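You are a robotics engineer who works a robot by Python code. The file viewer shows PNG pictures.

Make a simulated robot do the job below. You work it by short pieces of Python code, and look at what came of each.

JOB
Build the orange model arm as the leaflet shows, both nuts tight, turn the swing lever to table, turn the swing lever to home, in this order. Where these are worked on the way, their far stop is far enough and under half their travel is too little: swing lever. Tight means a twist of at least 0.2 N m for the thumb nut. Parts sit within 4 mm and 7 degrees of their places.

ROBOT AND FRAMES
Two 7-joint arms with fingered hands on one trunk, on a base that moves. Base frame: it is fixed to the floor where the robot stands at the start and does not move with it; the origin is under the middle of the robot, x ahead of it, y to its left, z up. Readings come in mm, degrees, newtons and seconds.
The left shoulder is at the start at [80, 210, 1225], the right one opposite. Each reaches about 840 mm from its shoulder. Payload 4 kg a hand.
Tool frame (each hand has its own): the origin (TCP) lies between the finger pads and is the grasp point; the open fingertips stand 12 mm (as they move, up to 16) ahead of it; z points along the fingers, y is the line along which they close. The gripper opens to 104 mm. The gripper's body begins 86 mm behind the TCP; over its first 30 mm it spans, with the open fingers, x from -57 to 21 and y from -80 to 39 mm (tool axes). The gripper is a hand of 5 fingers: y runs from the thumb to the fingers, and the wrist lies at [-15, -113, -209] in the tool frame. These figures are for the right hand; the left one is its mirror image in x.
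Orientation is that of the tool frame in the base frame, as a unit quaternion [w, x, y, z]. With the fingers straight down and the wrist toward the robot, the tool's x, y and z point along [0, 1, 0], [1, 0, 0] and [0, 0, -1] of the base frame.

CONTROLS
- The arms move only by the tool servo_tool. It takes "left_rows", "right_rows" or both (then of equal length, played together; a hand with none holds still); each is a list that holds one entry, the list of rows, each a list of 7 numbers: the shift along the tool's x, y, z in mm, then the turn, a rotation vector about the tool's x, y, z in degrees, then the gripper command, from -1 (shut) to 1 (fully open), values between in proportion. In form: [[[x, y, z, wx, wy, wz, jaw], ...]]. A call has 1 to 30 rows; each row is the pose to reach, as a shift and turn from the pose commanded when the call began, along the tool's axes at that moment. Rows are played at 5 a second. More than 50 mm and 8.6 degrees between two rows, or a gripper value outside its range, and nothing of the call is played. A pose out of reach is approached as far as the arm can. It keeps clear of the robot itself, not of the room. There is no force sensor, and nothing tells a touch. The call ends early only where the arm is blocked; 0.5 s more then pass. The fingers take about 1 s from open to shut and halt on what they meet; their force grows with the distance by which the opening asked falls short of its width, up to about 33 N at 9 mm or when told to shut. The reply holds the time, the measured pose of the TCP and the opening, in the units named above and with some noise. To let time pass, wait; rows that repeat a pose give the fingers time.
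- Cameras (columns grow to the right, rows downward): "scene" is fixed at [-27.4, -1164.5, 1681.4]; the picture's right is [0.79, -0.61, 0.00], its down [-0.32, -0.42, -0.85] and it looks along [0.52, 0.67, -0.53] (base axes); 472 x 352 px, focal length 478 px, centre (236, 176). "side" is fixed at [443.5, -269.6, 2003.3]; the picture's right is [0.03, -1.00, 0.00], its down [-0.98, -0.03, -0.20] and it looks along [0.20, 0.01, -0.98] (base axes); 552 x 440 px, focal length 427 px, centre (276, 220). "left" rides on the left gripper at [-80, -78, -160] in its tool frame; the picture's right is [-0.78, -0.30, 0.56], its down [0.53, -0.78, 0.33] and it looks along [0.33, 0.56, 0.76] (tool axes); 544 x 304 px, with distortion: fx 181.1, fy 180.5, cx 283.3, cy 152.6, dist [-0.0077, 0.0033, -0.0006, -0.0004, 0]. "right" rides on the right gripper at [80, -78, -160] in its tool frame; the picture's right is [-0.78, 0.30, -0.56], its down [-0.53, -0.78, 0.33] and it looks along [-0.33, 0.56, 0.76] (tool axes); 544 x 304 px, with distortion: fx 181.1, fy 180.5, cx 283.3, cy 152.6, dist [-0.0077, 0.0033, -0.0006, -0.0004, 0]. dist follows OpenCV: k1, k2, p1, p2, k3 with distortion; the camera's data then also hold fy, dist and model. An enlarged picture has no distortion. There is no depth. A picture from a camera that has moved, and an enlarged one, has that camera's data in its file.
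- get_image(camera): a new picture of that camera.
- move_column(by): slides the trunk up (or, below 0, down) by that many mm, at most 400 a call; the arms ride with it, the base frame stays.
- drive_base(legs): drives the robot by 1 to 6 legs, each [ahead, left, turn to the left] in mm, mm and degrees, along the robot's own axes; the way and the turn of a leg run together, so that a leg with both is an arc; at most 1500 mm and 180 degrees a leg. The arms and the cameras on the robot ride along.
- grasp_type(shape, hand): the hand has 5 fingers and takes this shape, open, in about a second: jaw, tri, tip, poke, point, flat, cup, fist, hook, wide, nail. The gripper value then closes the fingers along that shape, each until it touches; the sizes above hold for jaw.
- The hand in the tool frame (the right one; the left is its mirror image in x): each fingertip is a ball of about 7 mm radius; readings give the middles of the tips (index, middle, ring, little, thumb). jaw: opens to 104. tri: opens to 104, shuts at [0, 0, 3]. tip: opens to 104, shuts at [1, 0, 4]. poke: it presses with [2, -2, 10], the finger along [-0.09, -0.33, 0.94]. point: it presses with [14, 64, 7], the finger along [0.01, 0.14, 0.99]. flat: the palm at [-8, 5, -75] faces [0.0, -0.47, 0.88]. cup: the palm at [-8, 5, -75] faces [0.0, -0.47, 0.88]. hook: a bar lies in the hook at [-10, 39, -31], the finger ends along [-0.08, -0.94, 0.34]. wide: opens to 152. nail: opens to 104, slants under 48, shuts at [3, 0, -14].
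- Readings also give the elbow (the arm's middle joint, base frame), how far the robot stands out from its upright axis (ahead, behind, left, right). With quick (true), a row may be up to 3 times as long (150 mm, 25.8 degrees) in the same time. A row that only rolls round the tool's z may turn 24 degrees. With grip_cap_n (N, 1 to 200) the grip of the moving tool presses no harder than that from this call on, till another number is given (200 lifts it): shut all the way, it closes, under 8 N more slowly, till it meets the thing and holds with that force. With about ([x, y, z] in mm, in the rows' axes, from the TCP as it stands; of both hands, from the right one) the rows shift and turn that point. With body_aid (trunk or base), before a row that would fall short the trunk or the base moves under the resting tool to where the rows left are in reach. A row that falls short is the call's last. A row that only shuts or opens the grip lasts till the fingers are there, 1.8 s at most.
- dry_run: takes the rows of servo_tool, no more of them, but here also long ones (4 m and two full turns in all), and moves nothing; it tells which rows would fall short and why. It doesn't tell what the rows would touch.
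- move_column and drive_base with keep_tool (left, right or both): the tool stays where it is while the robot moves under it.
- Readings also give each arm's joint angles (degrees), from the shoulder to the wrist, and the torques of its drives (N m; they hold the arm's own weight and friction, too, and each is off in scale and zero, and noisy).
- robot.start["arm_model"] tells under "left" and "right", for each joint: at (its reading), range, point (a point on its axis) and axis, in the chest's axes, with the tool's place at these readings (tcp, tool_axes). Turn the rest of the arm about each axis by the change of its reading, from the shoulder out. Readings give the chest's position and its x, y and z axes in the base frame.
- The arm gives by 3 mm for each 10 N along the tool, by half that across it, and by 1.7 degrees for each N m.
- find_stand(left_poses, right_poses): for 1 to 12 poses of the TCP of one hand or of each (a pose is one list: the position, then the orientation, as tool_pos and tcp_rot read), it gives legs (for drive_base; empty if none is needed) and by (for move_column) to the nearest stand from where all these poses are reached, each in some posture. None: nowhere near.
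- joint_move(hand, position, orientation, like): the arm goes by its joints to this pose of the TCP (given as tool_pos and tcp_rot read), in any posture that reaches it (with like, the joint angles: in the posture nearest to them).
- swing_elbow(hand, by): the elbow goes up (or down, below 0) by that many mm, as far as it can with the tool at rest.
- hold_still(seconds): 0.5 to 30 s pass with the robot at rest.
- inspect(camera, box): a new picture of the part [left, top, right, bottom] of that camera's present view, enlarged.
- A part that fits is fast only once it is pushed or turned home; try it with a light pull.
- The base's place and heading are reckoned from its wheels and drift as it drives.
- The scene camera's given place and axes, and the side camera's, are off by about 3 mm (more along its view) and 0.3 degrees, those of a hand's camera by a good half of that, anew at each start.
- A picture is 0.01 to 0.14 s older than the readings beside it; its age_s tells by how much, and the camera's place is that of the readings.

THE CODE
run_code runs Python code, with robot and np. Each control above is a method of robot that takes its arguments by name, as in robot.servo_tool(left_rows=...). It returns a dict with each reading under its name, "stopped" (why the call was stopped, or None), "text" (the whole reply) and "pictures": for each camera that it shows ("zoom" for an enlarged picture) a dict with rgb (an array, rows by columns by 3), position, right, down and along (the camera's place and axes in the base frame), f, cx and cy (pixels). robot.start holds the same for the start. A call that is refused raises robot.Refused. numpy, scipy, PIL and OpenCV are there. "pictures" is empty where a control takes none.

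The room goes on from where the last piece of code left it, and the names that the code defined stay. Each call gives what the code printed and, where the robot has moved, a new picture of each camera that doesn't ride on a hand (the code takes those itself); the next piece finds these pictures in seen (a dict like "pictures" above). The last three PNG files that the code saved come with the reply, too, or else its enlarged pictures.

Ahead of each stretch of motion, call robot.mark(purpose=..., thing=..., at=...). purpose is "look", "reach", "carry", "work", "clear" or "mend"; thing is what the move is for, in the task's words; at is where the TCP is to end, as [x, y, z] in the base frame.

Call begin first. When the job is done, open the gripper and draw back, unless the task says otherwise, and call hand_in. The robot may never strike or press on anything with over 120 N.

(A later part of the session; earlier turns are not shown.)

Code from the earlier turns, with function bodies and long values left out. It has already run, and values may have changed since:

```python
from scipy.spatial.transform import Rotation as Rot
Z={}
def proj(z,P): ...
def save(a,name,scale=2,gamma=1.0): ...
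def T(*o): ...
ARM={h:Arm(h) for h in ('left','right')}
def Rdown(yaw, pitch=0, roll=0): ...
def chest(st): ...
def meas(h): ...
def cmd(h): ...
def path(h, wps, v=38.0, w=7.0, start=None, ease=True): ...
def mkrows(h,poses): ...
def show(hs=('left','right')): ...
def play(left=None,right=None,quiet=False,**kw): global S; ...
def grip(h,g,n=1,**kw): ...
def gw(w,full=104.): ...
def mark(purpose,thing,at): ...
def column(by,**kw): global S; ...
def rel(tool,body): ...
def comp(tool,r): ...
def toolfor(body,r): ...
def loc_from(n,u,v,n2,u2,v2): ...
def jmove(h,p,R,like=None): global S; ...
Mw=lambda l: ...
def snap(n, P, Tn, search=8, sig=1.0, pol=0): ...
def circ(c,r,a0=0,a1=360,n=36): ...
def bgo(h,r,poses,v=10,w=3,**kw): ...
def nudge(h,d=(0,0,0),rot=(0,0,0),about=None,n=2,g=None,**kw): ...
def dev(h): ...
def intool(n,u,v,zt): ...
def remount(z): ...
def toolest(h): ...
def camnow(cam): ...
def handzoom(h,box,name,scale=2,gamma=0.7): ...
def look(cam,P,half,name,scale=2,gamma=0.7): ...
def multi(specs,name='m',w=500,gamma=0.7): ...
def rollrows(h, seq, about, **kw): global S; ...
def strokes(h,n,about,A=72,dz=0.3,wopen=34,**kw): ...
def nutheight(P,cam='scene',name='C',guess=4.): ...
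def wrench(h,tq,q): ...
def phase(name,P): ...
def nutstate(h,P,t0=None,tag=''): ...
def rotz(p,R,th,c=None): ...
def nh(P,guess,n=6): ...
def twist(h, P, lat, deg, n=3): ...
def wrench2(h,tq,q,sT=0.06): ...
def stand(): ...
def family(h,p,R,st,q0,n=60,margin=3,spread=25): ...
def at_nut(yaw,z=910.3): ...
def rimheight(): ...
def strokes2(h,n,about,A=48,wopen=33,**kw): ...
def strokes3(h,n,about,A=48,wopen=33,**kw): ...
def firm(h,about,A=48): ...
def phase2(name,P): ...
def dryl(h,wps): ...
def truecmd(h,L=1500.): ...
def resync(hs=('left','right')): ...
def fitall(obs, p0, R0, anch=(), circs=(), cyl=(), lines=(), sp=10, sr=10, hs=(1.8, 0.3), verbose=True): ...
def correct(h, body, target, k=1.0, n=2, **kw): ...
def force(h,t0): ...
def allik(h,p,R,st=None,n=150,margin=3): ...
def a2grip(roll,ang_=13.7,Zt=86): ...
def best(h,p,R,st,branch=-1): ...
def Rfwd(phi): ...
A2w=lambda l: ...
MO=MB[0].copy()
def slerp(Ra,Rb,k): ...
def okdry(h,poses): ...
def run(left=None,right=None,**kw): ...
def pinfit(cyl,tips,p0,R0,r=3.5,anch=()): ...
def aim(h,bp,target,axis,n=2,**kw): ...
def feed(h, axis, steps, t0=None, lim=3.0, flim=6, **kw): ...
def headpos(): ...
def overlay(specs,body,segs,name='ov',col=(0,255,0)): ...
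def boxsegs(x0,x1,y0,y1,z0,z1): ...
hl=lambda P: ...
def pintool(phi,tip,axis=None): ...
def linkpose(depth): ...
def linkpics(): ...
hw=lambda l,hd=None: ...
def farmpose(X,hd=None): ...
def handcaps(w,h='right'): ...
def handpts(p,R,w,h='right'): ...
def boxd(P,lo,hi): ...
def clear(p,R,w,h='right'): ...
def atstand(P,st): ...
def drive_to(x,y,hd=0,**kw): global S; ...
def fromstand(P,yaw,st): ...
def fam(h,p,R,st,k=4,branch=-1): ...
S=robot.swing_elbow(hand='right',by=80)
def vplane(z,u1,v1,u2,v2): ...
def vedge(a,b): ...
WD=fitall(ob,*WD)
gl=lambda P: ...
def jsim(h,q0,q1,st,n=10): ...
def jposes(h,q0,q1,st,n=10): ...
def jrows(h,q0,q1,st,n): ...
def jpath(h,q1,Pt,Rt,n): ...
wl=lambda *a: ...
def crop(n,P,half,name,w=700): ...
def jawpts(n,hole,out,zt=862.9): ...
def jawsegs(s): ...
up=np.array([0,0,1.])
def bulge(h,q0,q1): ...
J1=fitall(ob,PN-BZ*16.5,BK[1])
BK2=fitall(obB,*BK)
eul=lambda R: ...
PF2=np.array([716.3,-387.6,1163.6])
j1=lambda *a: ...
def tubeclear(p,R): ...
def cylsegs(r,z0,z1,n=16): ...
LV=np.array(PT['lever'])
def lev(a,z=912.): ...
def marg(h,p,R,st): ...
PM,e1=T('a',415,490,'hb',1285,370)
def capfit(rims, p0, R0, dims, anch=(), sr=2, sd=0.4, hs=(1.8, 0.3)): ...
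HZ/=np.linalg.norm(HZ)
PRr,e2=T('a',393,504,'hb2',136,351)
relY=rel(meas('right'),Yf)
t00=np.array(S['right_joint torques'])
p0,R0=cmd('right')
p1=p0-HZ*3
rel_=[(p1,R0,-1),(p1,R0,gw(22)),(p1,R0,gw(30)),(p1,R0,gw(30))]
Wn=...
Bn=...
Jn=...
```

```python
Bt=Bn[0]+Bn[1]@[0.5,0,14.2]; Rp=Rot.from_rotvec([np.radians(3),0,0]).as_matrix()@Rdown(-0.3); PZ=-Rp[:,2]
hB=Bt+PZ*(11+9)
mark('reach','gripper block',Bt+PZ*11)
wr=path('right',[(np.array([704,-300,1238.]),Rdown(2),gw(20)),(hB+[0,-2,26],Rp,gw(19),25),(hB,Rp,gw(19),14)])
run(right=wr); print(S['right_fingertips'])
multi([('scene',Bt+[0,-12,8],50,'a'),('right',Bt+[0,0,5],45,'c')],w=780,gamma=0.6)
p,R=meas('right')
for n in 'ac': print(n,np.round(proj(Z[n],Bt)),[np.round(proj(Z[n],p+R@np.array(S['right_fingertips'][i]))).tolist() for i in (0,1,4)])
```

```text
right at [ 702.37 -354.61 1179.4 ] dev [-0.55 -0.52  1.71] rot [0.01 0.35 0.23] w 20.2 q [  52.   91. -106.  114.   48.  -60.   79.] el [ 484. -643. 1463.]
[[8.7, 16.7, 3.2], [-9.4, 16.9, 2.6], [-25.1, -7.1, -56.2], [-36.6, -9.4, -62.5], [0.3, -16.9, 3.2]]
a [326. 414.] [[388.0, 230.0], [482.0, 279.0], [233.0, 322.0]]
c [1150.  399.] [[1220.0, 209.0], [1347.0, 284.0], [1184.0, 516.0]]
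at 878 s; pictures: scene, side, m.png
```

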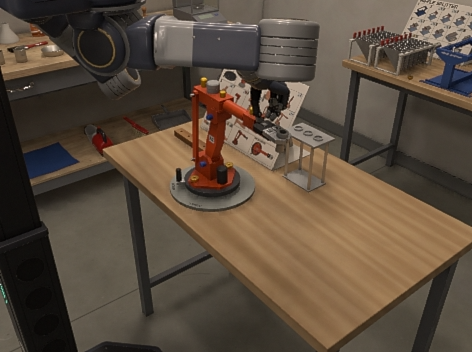

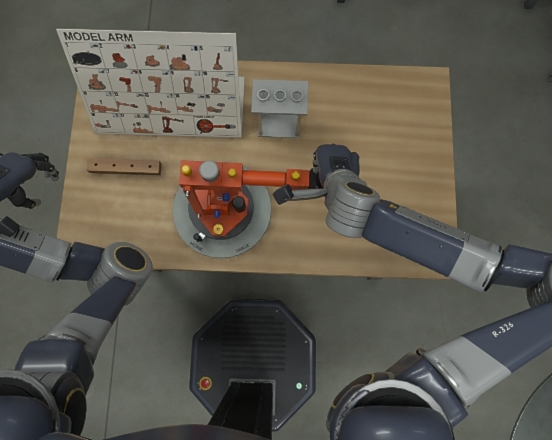

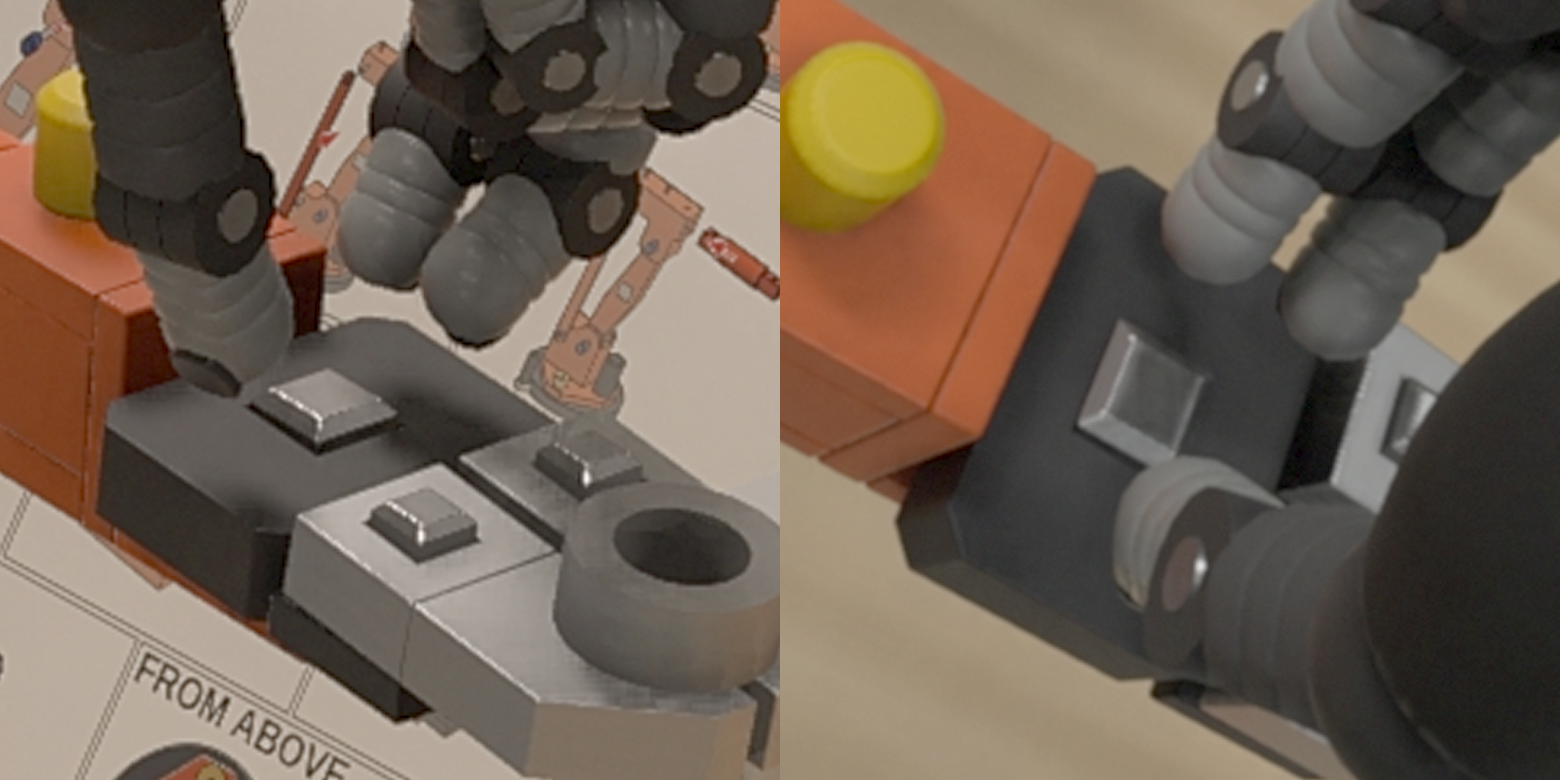

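```python
mark('work','gripper block',cmd('right')[0]-PZ*17)
t00=np.array(S['right_joint torques'])
nudge('right',-PZ*15,n=5); f=force('right',t00); print(f)
if f[2]>-7.5:
    nudge('right',-PZ*min(3,(8.5+f[2])/1.8),n=2); f=force('right',t00); print(f)
print(S['right_fingertips'])
multi([('scene',Bt+[0,-22,0],62,'a'),('right',Bt+[0,0,0],45,'c')],w=780,gamma=0.6)
```

```text
right at [ 704.18 -354.35 1166.7 ] dev [ 1.26 -1.05  3.99] rot [0.01 0.35 0.23] w 20.8 q [  52.   88. -107.  114.   44.  -60.   79.] el [ 484. -645. 1452.]
[ 0.95  0.55 -6.  ]
right at [ 704.27 -354.56 1166.2 ] dev [ 1.35 -1.33  4.88] rot [ 0.08 -0.06  0.29] w 17.3 q [  52.   88. -107.  114.   44.  -60.   80.] el [ 485. -642. 1450.]
[ 0.35  1.2  -9.31]
[[8.0, 15.7, 4.0], [-9.4, 16.9, 2.6], [-25.1, -7.1, -56.2], [-36.6, -9.4, -62.5], [0.0, -18.0, 2.4]]
at 880 s; pictures: scene, side, m.png
```

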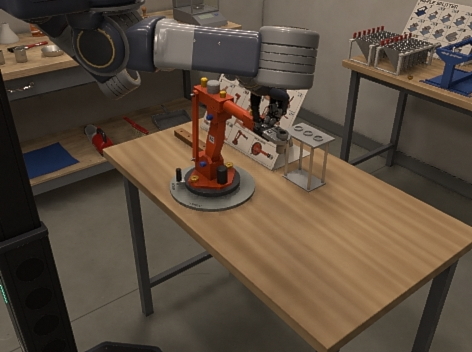

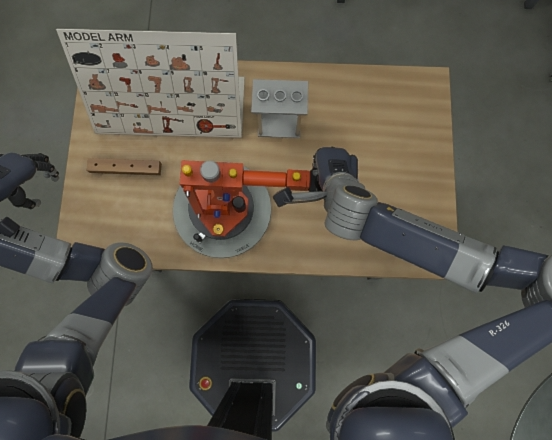

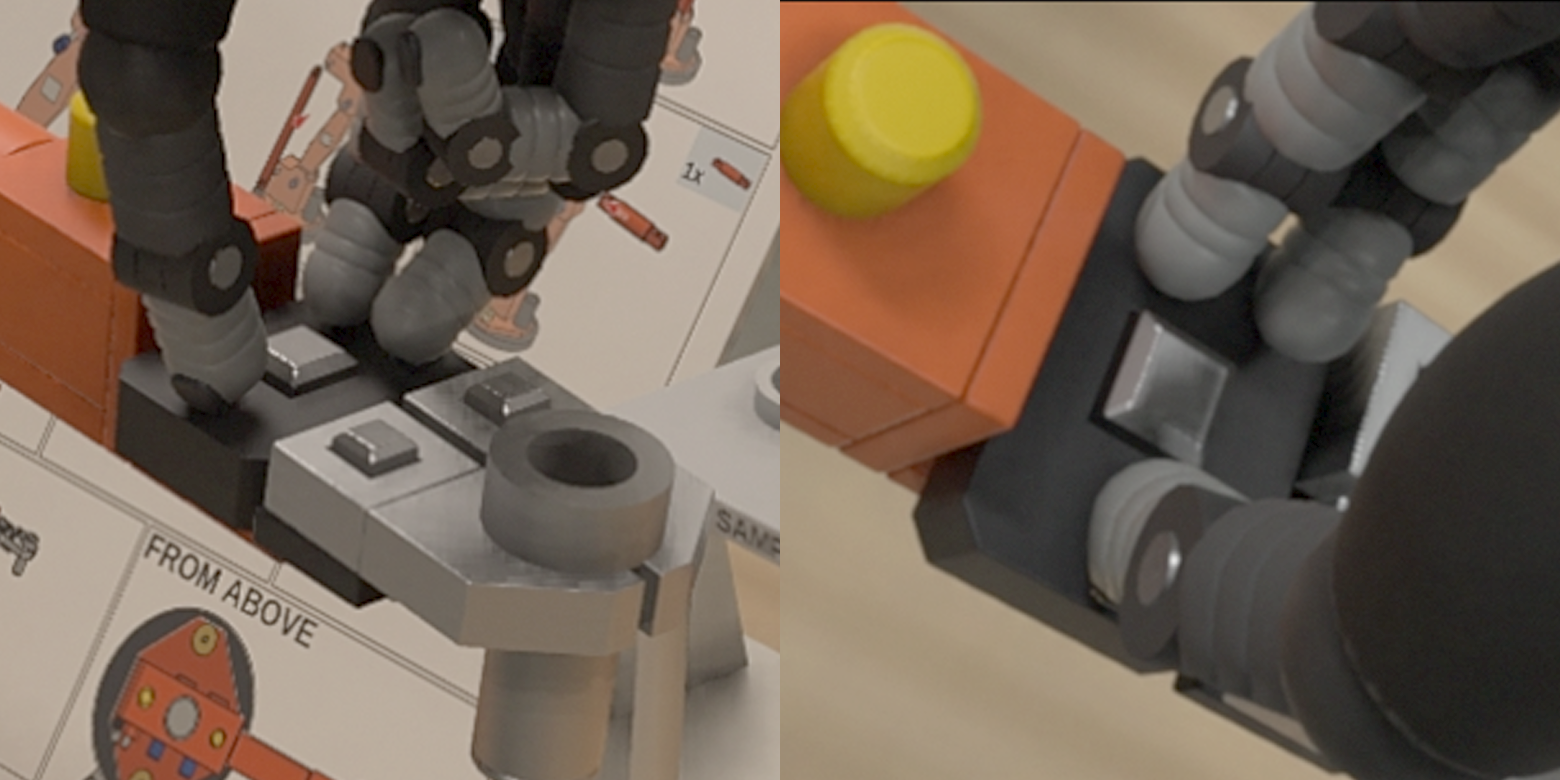

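```python
p0,R0=cmd('right'); mark('clear','gripper block',p0+PZ*60)
run(right=path('right',[(p0+PZ*12,R0,None,5),(p0+PZ*58,R0,None,25)]))
multi([('scene',PM+[0,10,0],60,'a0'),('scene',PF2+[-14,15,-8],70,'a')],w=760,gamma=0.6,name='m0')
A=Z['base_a']['rgb'][:,760:]; B=Z['a']['rgb'][:,760:]
save(np.hstack([A,B]),'cmp',1,0.6)
g=lambda x:x.astype(float).mean(2)
save(np.dstack([g(A),g(B),g(B)]).astype(np.uint8),'diff',1,0.6)
```

```text
right at [ 703.32 -356.53 1220.2 ] dev [ 0.4  -0.27  0.96] rot [-0.16  0.19  0.3 ] w 17.6 q [ 54.  96. -99. 116.  56. -62.  75.] el [ 476. -647. 1486.]
at 883 s; pictures: scene, side, m0.png, cmp.png, diff.png
```

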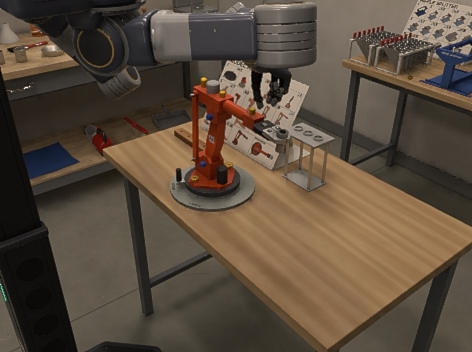

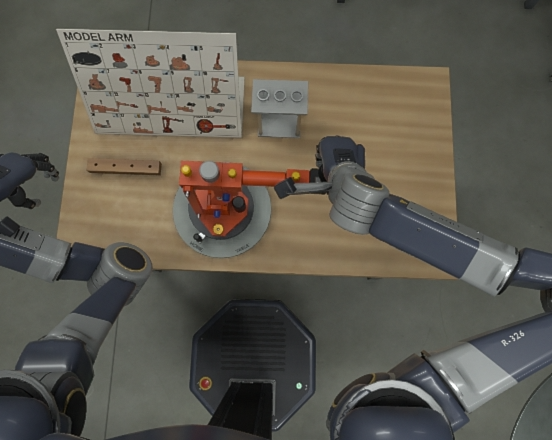

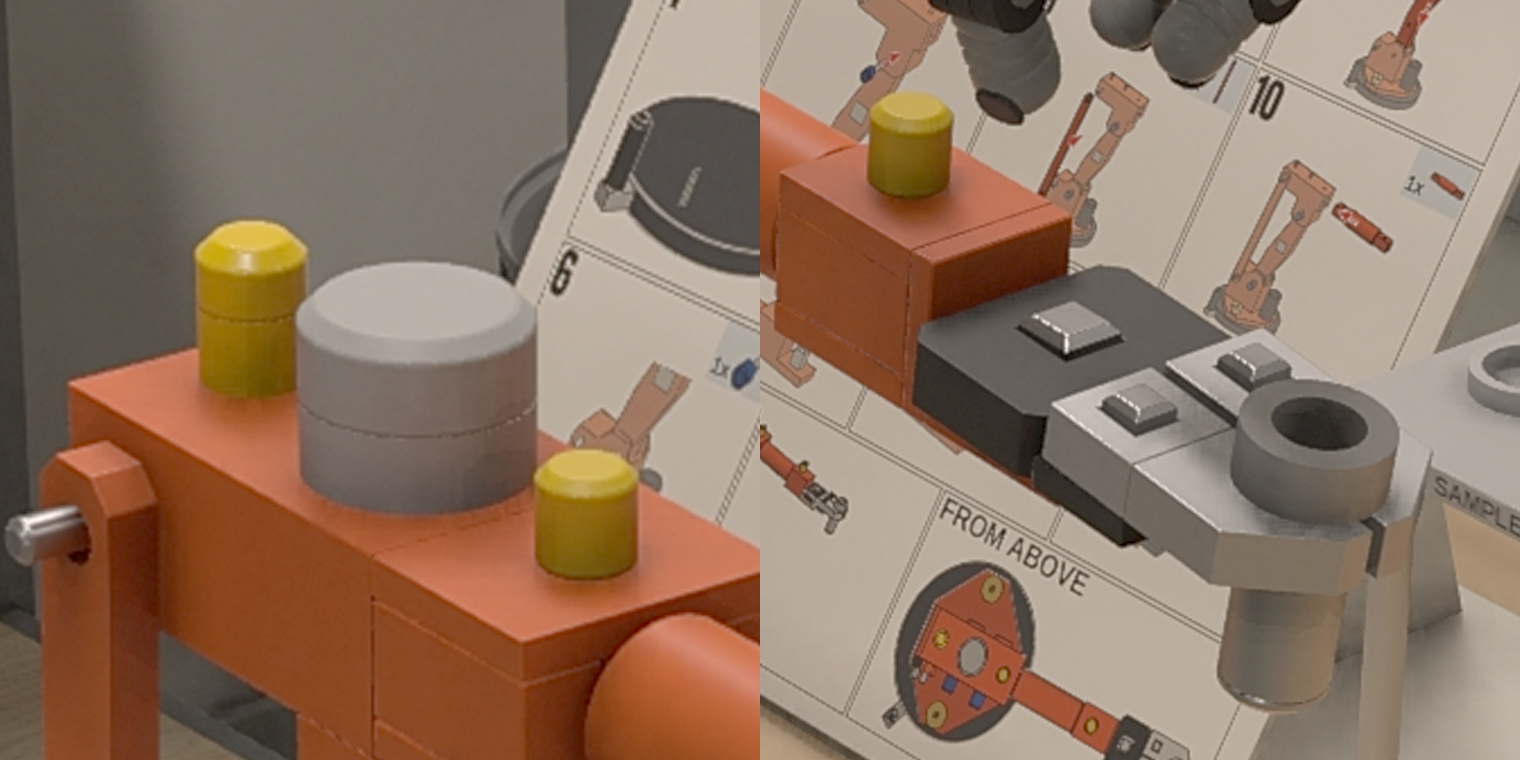

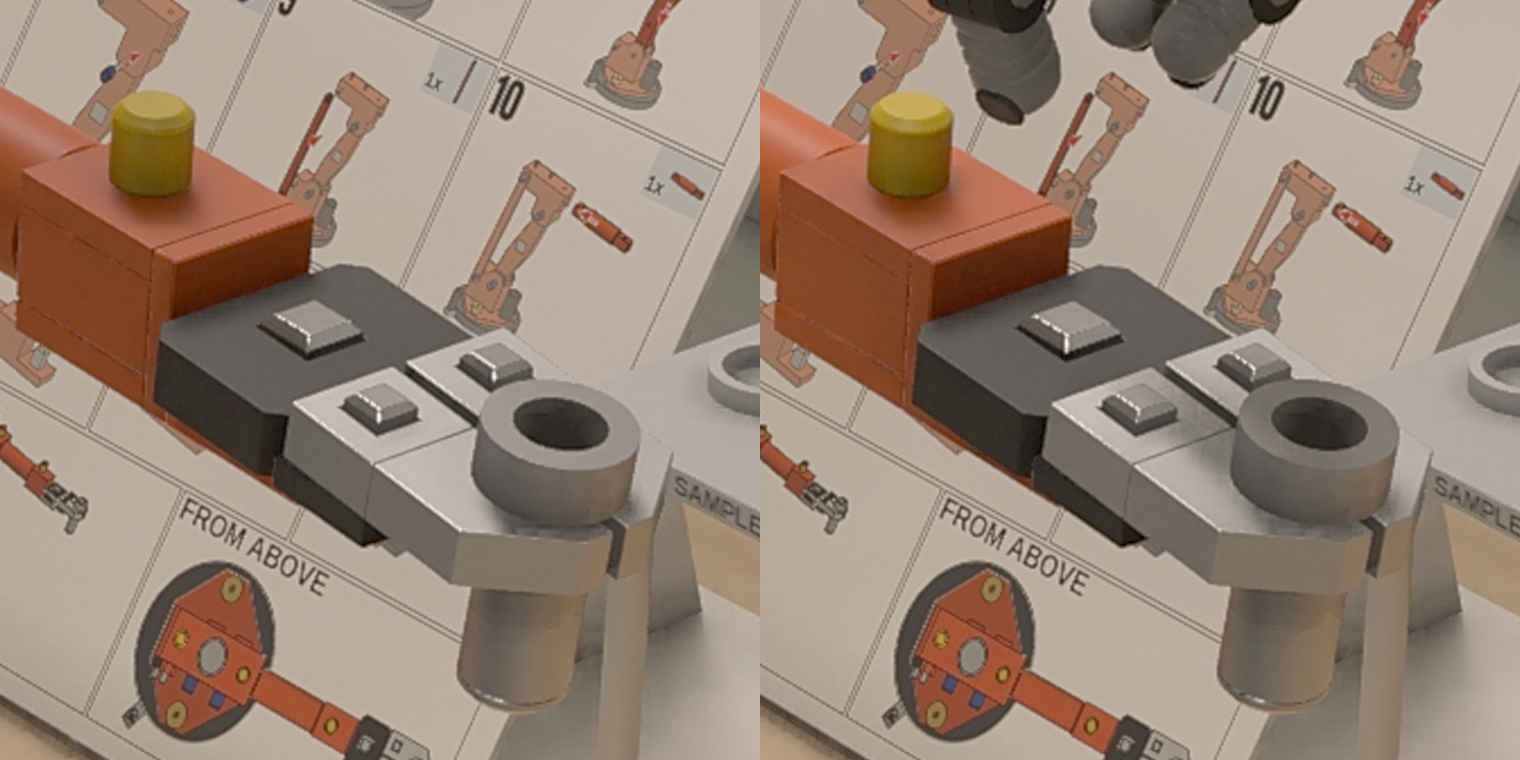

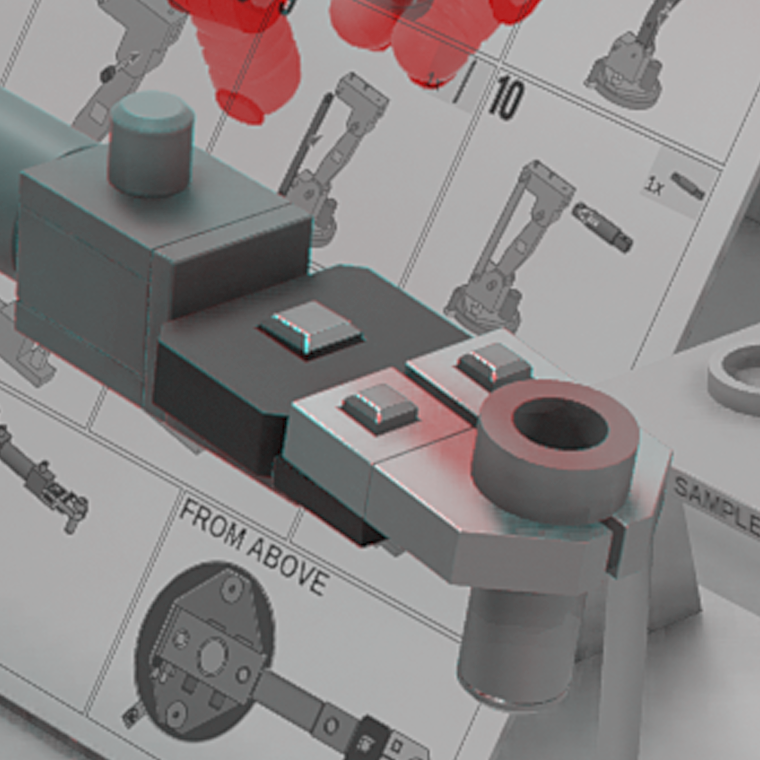

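```python
multi([('scene',np.array([640,-115,920.]),115,'la'),('side',np.array([645,-115,890.]),125,'lb')],w=780,gamma=0.6,name='m1')
multi([('left',np.array([640,-100,930.]),130,'lc')],w=780,gamma=0.6,name='m2')
for n in ('la','lb','lc'): print(n,np.round(proj(Z[n],LV)))
```

```text
la [223. 331.]
lb [988. 463.]
lc [403. 511.]
at 883 s; pictures: m1.png, m2.png
```

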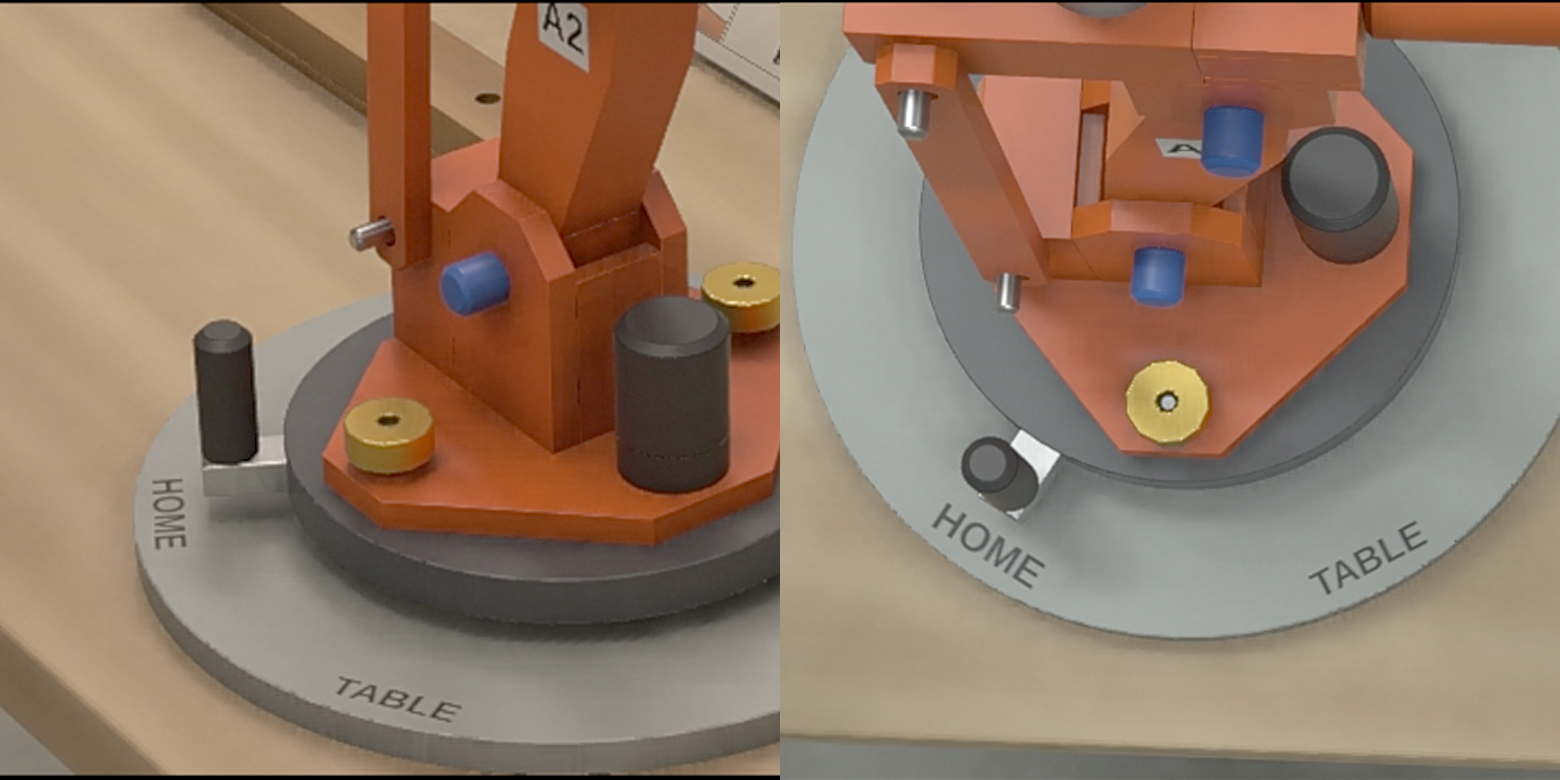

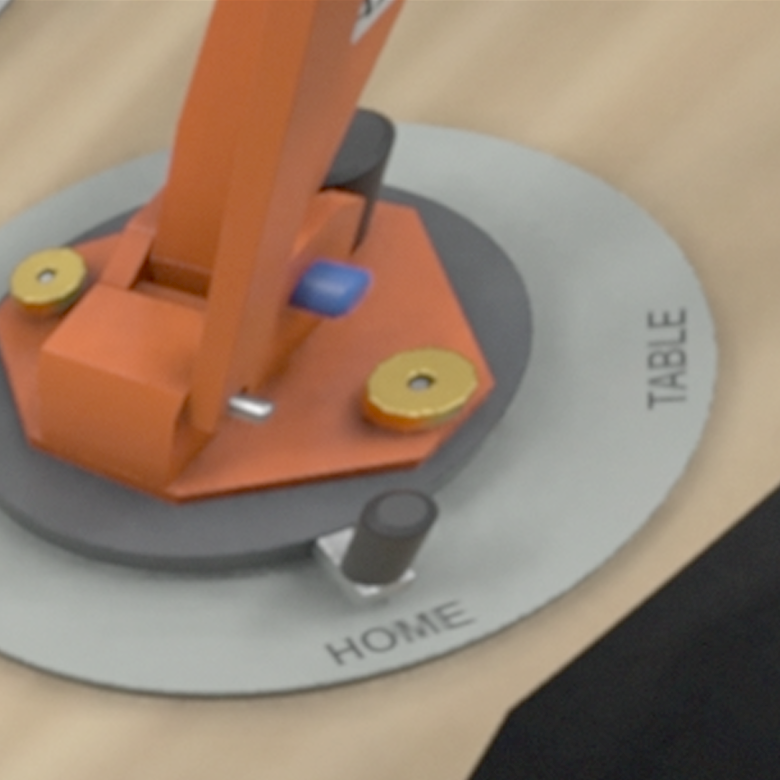

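```python
LV,e=T('la',223,331,'lb',988,463); print(LV,e)
pts={'home':T('la',169,514,'lb',988,546),'table':T('la',397,699,'lb',1369,560),'pegtip':T('la',355,239,'lb',1008,306),'blue':T('la',458,292,'lb',1158,292),'nut':T('la',388,421,'lb',1168,401),'motor':T('la',673,320,'lb',1336,174)}
for k,(P,e) in pts.items(): print(k,P,e,'ang',np.degrees(np.arctan2(P[1]-MO[1],P[0]-MO[0]))%360,'r',np.hypot(*(P-MO)[:2]))
print('lever ang',np.degrees(np.arctan2(LV[1]-MO[1],LV[0]-MO[0])),np.hypot(*(LV-MO)[:2]))
# capsules of the model's lower parts at HOME
pg=pts['pegtip'][0]; bl=pts['blue'][0]; nu=pts['nut'][0]; mo=pts['motor'][0]
MC=[(pg,pg+[20,0,0],4),(bl+[6,0,0],bl+[20,0,0],9),(nu-[0,0,8],nu-[0,0,6],15),(mo-[0,0,15],mo-[0,0,45],18),(np.array([673,-80,925.]),np.array([673,-84,1170.]),12),(np.array([662,-84,1160.]),np.array([655,-84,1160.]),4),
    (np.array([700,-100,900.]),np.array([700,-100,950.]),35),(np.array([704,-125,900.]),np.array([704,-150,1100.]),32),(np.array([668,-160,1118.]),np.array([680,-160,1118.]),9),(np.array([704,-92,1150.]),np.array([704,-180,1150.]),36),(np.array([704,-180,1155.]),np.array([703,-420,1145.]),30)]
def mclear(p,R,w,a,h='right'):
    P,r_=handpts(p,R,w,h); Q=Rot.from_euler('z',-a,degrees=True).as_matrix(); P=(P-MO)@Q.T+MO; out=[]
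    for A,B,r in MC:
        t=np.clip((P-A)@(B-A)/((B-A)@(B-A)),0,1); out.append((np.linalg.norm(P-A-t[:,None]*(B-A),axis=1)-r-r_).min())
    return round(min(out)),int(np.argmin(out)),round(float((P[:,2]-r_).min()))
for yw,ro in ((90,-40),(75,-35),(75,-45),(60,-40)):
    for turn in (0,20):
        print(yw,ro,turn,[mclear(lev(a,916),Rdown(yw+turn*(a/60-0.5),0,ro),w,a) for a in (0,30,61) for w in (16,40)])
```

```text
[613.86 -65.3  926.4 ] [0.05, 0.05]
home [596.48 -55.05 863.03] [0.01, 0.01] ang 149.75644467770783 r 124.16940465182614
table [ 595.93 -179.29  863.53] [0.27, 0.27] ang 209.7793995385578 r 124.22314364499881
pegtip [659.   -71.26 944.94] [0.77, 0.77] ang 134.00397893796108 r 64.41627058069696
blue [ 664.78 -117.04  945.63] [0.64, 0.64] ang 179.1842807955162 r 38.966830170353305
nut [ 637.43 -117.48  911.47] [0.21, 0.21] ang 179.8977823569596 r 66.31791688637902
motor [ 703.78 -169.99  946.58] [0.24, 0.24] ang 270.0326970044856 r 52.39246294643662
lever ang 149.80856330760696 103.99269665630162
90 -40 0 [(21, 2, 900), (12, 2, 900), (26, 2, 900), (23, 2, 900), (21, 0, 900), (18, 4, 900)]
90 -40 20 [(23, 2, 900), (15, 2, 900), (26, 2, 900), (23, 2, 900), (25, 0, 900), (22, 4, 900)]
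75 -35 0 [(24, 2, 900), (17, 2, 900), (22, 4, 900), (22, 4, 900), (14, 0, 900), (9, 0, 900)]
75 -35 20 [(25, 2, 900), (21, 2, 900), (22, 4, 900), (22, 4, 900), (18, 0, 900), (15, 0, 900)]
75 -45 0 [(23, 2, 900), (17, 2, 900), (27, 4, 900), (24, 4, 900), (16, 0, 900), (11, 0, 900)]
75 -45 20 [(25, 2, 900), (21, 2, 900), (27, 4, 900), (24, 4, 900), (20, 0, 900), (17, 4, 900)]
60 -40 0 [(26, 2, 900), (23, 2, 900), (21, 0, 900), (18, 4, 900), (9, 0, 900), (3, 0, 900)]
60 -40 20 [(28, 4, 900), (26, 4, 900), (21, 0, 900), (18, 4, 900), (14, 0, 900), (8, 0, 900)]
at 883 s; pictures: none, as the robot has not moved
```

```python
def levpose(a,yw0=68,turn=24,ro=-36,z=913.5):
    R=Rdown(yw0+turn*a/60.,0,ro); return lev(a,z)-R[:,2]*3.5+R[:,1]*0.5,R
DZ=126; st=stand()
for a in (0,30,61):
    p,R=levpose(a); o=allik('right',p+up*DZ,R,st,n=200,margin=0); o=o[(o[:,5]<0)&(o[:,2]<0)]
    print(a,mclear(p,R,16,a),mclear(p,R,38,a)); print(np.round(o[::max(1,len(o)//5)]))
pL,RL=levpose(0); hov=pL-RL[:,2]*45+[0,0,8]
wr=path('right',[(np.array([655,-335,1222.]),Rdown(12,0,-6),gw(24)),(np.array([590,-200,1160.]),Rdown(45,0,-24),gw(34)),(hov+up*DZ,RL,gw(38))])
print(len(wr),[mclear(p,R,38,0)[0] for p,R,g in wr])
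sw=[(hov+up*DZ,RL),(pL+up*DZ,RL)]+[(levpose(a)[0]+up*DZ,levpose(a)[1]) for a in (15,30,45,61,45,30,15,0)]
print(dryl('right',[(p,R) for p,R,g in wr]+sw))
```

```text
0 (27, 2, 901) (22, 2, 901)
[[ -29.   91. -147.   91.   25.  -57.   89.  567. -259. 1472.]
 [ -11.   72. -123.   91.   12.  -66.   62.  589. -357. 1371.]
 [  -2.   56. -110.   91.    2.  -68.   42.  556. -406. 1291.]
 [  -1.   20.  -73.   91.  -19.  -63.    3.  400. -416. 1168.]
 [ -28.   10.  -35.   91.  -24.  -58.  -10.  341. -393. 1154.]
 [ -54.    9.   -5.   91.  -26.  -57.  -15.  319. -381. 1152.]]
30 (26, 4, 901) (26, 4, 901)
[[ -13.   88. -147.  103.    3.  -57.   85.  596. -339. 1460.]
 [ -10.   86. -144.  103.    2.  -57.   80.  600. -357. 1447.]
 [   6.   71. -130.  103.   -1.  -57.   55.  588. -441. 1369.]
 [  68.    8. -122.  103.   -7.  -50.  -32.  307. -454. 1156.]
 [  29.   39. -113.  103.   -6.  -54.   10.  467. -509. 1225.]]
61 (22, 0, 901) (21, 0, 901)
[[  10.   86. -147.  106.  -21.  -41.   76.  597. -460. 1450.]
 [  16.   82. -142.  106.  -18.  -38.   66.  588. -490. 1428.]
 [  24.   76. -136.  106.  -13.  -36.   50.  568. -527. 1392.]
 [  26.   74. -134.  106.  -11.  -35.   45.  561. -536. 1382.]
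 [  29.   70. -132.  106.   -8.  -34.   36.  547. -550. 1363.]
 [  57.   37. -118.  106.   19.  -39.  -32.  392. -567. 1218.]]
13 [33, 33, 37, 40, 42, 45, 48, 45, 46, 41, 39, 40, 52]
every row is in reach
at 883 s; pictures: scene, side
```

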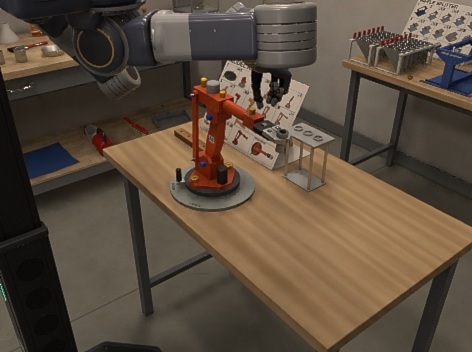

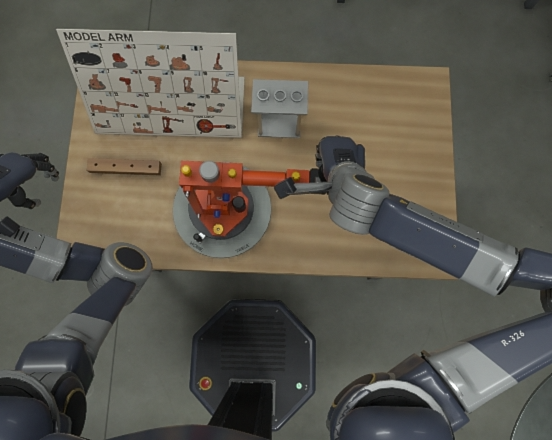

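```python
c0,Rz0=chest(st); p_,R_,A_,P_=ARM['right'].fk(np.radians(np.array(S['right_joint angles']))); sh=Rz0@P_[0,1]+c0; print(sh)
wd=lambda L:[round(float(np.linalg.norm(p+R@[-15,-113,-209]-sh))) for p,R,*g in L]
print(wd(wr))
wr=path('right',[(np.array([660,-320,1232.]),Rdown(4,0,0),gw(22)),(np.array([615,-215,1190.]),Rdown(20,0,-6),gw(30)),(np.array([596,-110,1120.]),Rdown(48,0,-22),gw(36)),(hov+up*DZ,RL,gw(38))])
print(len(wr),wd(wr),[mclear(p,R,38,0)[0] for p,R,g in wr])
print(dryl('right',[(p,R) for p,R,g in wr]+sw))
```

```text
[ 302.17 -400.17 1452.  ]
[278, 257, 242, 227, 219, 220, 230, 248, 268, 292, 320, 351, 367]
14 [274, 253, 245, 247, 257, 269, 283, 299, 315, 330, 342, 353, 363, 367] [37, 43, 43, 37, 33, 28, 25, 26, 20, 24, 24, 30, 44, 52]
every row is in reach
at 883 s; pictures: scene, side
```

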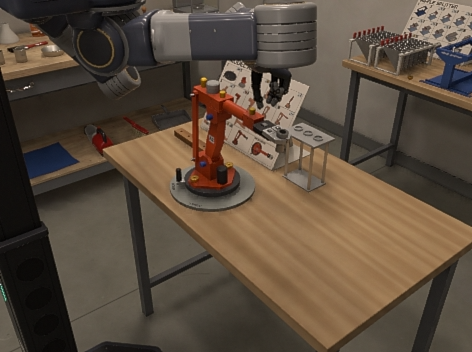

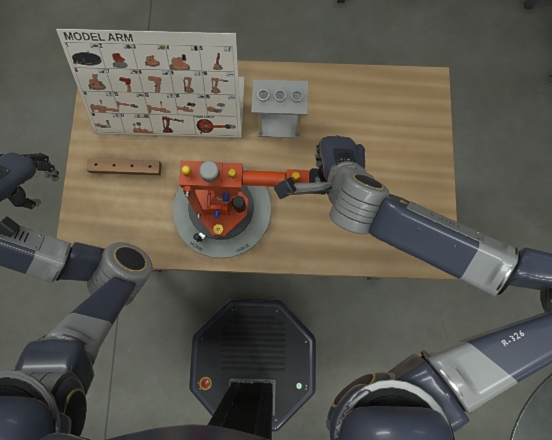

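```python
wr=path('right',[(np.array([690,-270,1240.]),Rdown(4,0,0),gw(22)),(np.array([632,-140,1228.]),Rdown(16,0,-4),gw(28)),(np.array([592,-82,1150.]),Rdown(42,0,-18),gw(34)),(hov+up*DZ,RL,gw(38))])
cl=[mclear(p,R,52*(g+1),0)[0] for p,R,g in wr]; cb=[clear(p,R,52*(g+1),'right')[1] for p,R,g in wr]
print(len(wr),wd(wr),cl,cb)
mark('reach','swing lever',pL)
if min(cl)>15 and min(cb)>10 and min(wd(wr))>265:
    run(right=wr)
```

```text
16 [290, 292, 297, 301, 307, 314, 320, 323, 328, 335, 343, 349, 355, 360, 365, 367] [38, 46, 47, 45, 43, 45, 47, 37, 30, 23, 29, 35, 34, 39, 47, 52] [9.4, 20.1, 24.0, 22.6, 19.5, 17.5, 20.0, 22.9, 27.0, 35.4, 39.5, 43.5, 47.7, 52.6, 58.7, 61.7]
at 883 s; pictures: none, as the robot has not moved
```

```python
run(right=wr)
```

```text
right right hand would fall short: row 14, 15, 16 (row 14: the arm would meet the other arm; short by 14.0 mm and 6.0 degrees; another posture of the arm reaches the last pose; with body_aid the robot looks for a place from which the rows are in reach)
Traceback (most recent call last):
  File "code317", line 1, in <module>
    run(right=wr)
    ~~~^^^^^^^^^^
  File "code106", line 9, in run
    if x and not okdry(h,x): raise RuntimeError('not played')
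                             ^^^^^^^^^^^^^^^^^^^^^^^^^^^^^^^^
RuntimeError: not played
at 883 s; pictures: scene, side
```

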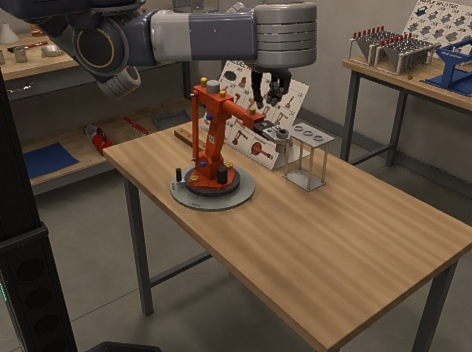

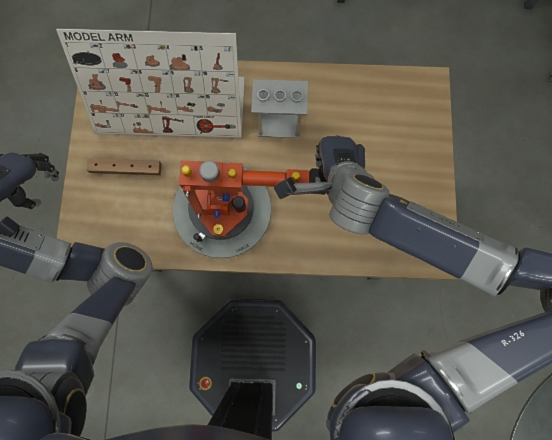

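```python
wlf=path('left',[(np.array([600,420,1180.]),Rdown(0),1.0)],v=26)
n=max(len(wlf),len(wr))
r=robot.dry_run(left_rows=[mkrows('left',wlf+[wlf[-1]]*(n-len(wlf)))],right_rows=[mkrows('right',wr+[wr[-1]]*(n-len(wr)))]); t=r['text'].split('\n')[0]; print(len(wlf),t)
if t.startswith('every row'): play(left=wlf,right=wr)
```

```text
10 every row is in reach
left at [ 600.62  420.34 1179.8 ] dev [ 0.62  0.34 -0.2 ] rot [-0.01 -0.49 -0.33] w 100.9 q [  40.   54.   47.   73.   -0. -106.  -76.] el [ 477.  164. 1267.]
right at [ 587.9   -54.19 1086.9 ] dev [ 0.29 -0.03  0.16] rot [-0.02  0.13  0.16] w 34.6 q [ -21.   87. -129.   98.   25.  -69.   72.] el [ 592. -301. 1447.]
at 887 s; pictures: scene, side
```

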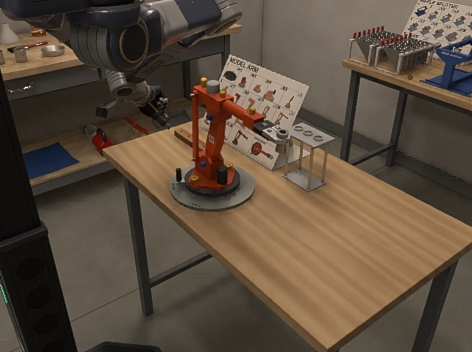

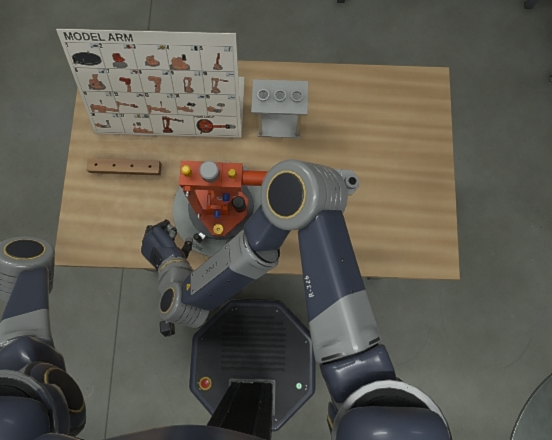

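```python
column(-DZ); show()
c=lev(0,925)
multi([('scene',c+[-10,0,5],60,'a'),('side',c,60,'b'),('right',c,60,'c')],w=520,gamma=0.6)
p,R=meas('right')
for n in 'abc': print(n,np.round(proj(Z[n],LV)),[np.round(proj(Z[n],p+R@np.array(S['right_fingertips'][i]))).tolist() for i in (0,1,4)])
print(dryl('right',[(pL,RL)]+[levpose(a) for a in (15,30,45,61.5,45,30,15,-1)]))
```

```text
None [223.1, -191.8, 1326.3]
left at [ 599.99  419.26 1055.7 ] dev [-0.67 -0.52  1.28] rot [-0.06 -0.32 -0.24] w 100.9 q [  40.   55.   47.   73.   -1. -106.  -76.] el [ 481.  166. 1144.]
right at [587.99 -54.59 962.7 ] dev [0.11 0.81 1.39] rot [0.01 0.12 0.06] w 34.6 q [ -21.   87. -129.   98.   25.  -69.   72.] el [ 594. -298. 1322.]
a [298. 260.] [[129.0, 123.0], [179.0, 76.0], [192.0, 204.0]]
b [779. 259.] [[589.0, 328.0], [601.0, 268.0], [801.0, 387.0]]
c [1305.  261.] [[1400.0, 94.0], [1462.0, 129.0], [1355.0, 340.0]]
every row is in reach
at 889 s; pictures: scene, side, m.png
```

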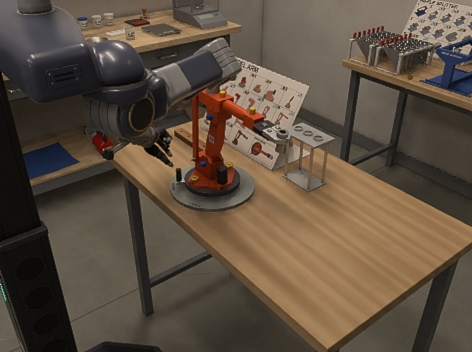

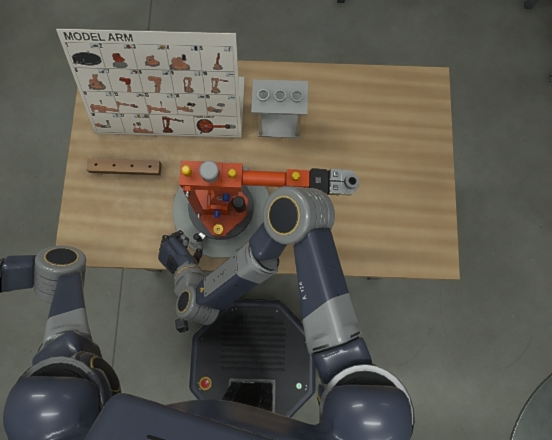

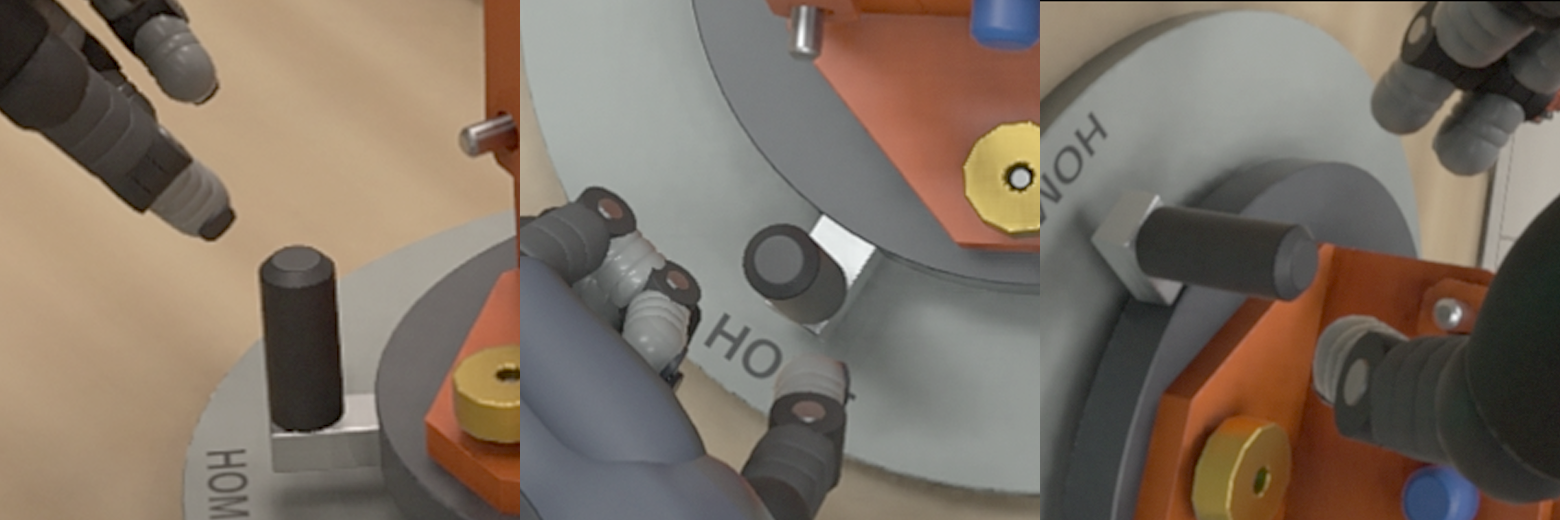

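```python
OF=np.array([0,2.0,0.])
run(right=path('right',[(pL+OF-RL[:,2]*14,RL,gw(38),16),(pL+OF,RL,gw(36),10)]))
grip('right',-1,grip_cap_n=7); print(S['right_fingertips'])
multi([('scene',c+[-10,0,-5],50,'a'),('side',c,50,'b'),('right',c-[0,0,10],50,'c')],w=520,gamma=0.6)
for n in 'abc': print(n,np.round(proj(Z[n],LV)))
```

```text
right at [611.49 -62.99 915.7 ] dev [-0.65 -0.93 -0.63] rot [-0.13  0.15  0.13] w 33.6 q [ -17.   79. -130.   91.   17.  -64.   70.] el [ 594. -320. 1279.]
right at [610.99 -62.98 915.8 ] dev [-1.15 -0.92 -0.53] rot [-0.05  0.17  0.29] w 10.3 q [ -17.   79. -130.   91.   17.  -64.   70.] el [ 594. -320. 1279.]
[[9.2, 10.4, 4.0], [-8.5, 11.0, 4.0], [-25.2, -7.6, -59.7], [-35.5, -7.6, -66.0], [-0.8, -16.3, 2.8]]
a [302. 215.]
b [779. 259.]
c [1354.  268.]
at 892 s; pictures: scene, side, m.png
```

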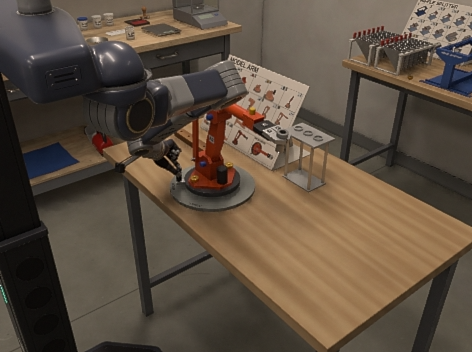

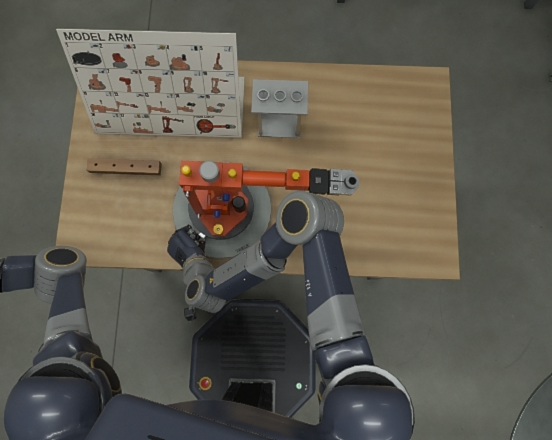

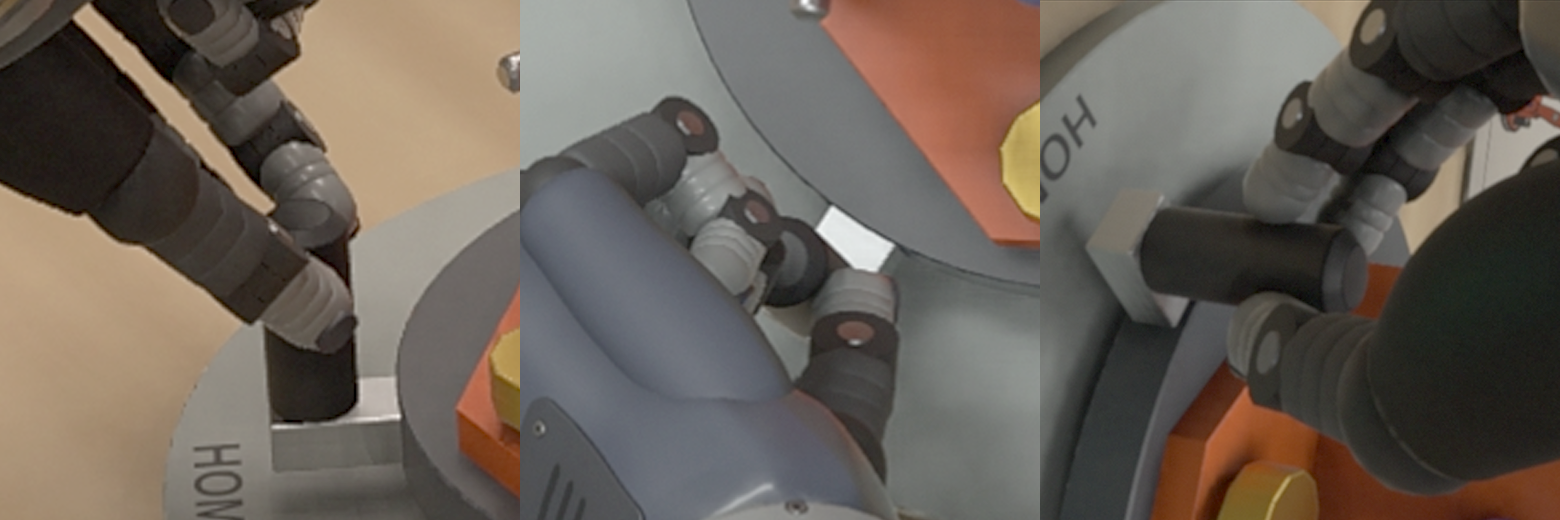

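```python
def swing(a0,a1,n):
    u=np.arange(1,n+1)/n; u=0.5*(1-np.cos(np.pi*u))*0.7+0.3*u
    return [(levpose(a0+(a1-a0)*x)[0]+OF,levpose(a0+(a1-a0)*x)[1],-1) for x in u]
mark('work','swing lever',levpose(60)[0])
t00=np.array(S['right_joint torques'])
run(right=swing(0,60,24)); print(S['right_fingertips'],force('right',t00))
c=lev(60,925)
multi([('scene',c+[0,0,-15],70,'a'),('side',c,70,'b'),('right',c-[0,0,10],70,'c')],w=520,gamma=0.6)
for n in 'abc': print(n,np.round(proj(Z[n],lev(60,926.4))),np.round(proj(Z[n],lev(59,926.4))))
Q60=Rot.from_euler('z',60,degrees=True).as_matrix(); rot=lambda P,a=60: Rot.from_euler('z',a,degrees=True).as_matrix()@(np.array(P)-MO)+MO
tubeTop=T('base_a',1320,424,'rb2',1328,372)[0]; print(tubeTop)
multi([('scene',rot(tubeTop),70,'ta'),('side',rot(tubeTop),70,'tb')],w=620,gamma=0.6,name='m2')
for n in ('ta','tb'): print(n,np.round(proj(Z[n],rot(tubeTop))),np.round(proj(Z[n],rot(tubeTop,59))))
```

```text
right at [ 608.92 -167.26  916.3 ] dev [-2.52 -0.4  -0.03] rot [-0.08  0.11  0.13] w 13.1 q [  19.   78. -138.  107.  -14.  -39.   56.] el [ 587. -499. 1278.]
[[8.5, 8.1, 2.8], [-8.5, 10.5, 2.9], [-25.9, -4.1, -65.0], [-36.6, -5.9, -69.9], [-1.5, -16.3, 2.4]] [-2.32 -1.55  2.87]
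a [258. 209.] [251. 207.]
b [780. 259.] [774. 262.]
c [1339.  265.] [1340.  258.]
[ 701.39 -421.37 1166.06]
ta [310. 310.] [316. 319.]
tb [930. 310.] [950. 322.]
at 897 s; pictures: scene, side, m.png, m2.png
```

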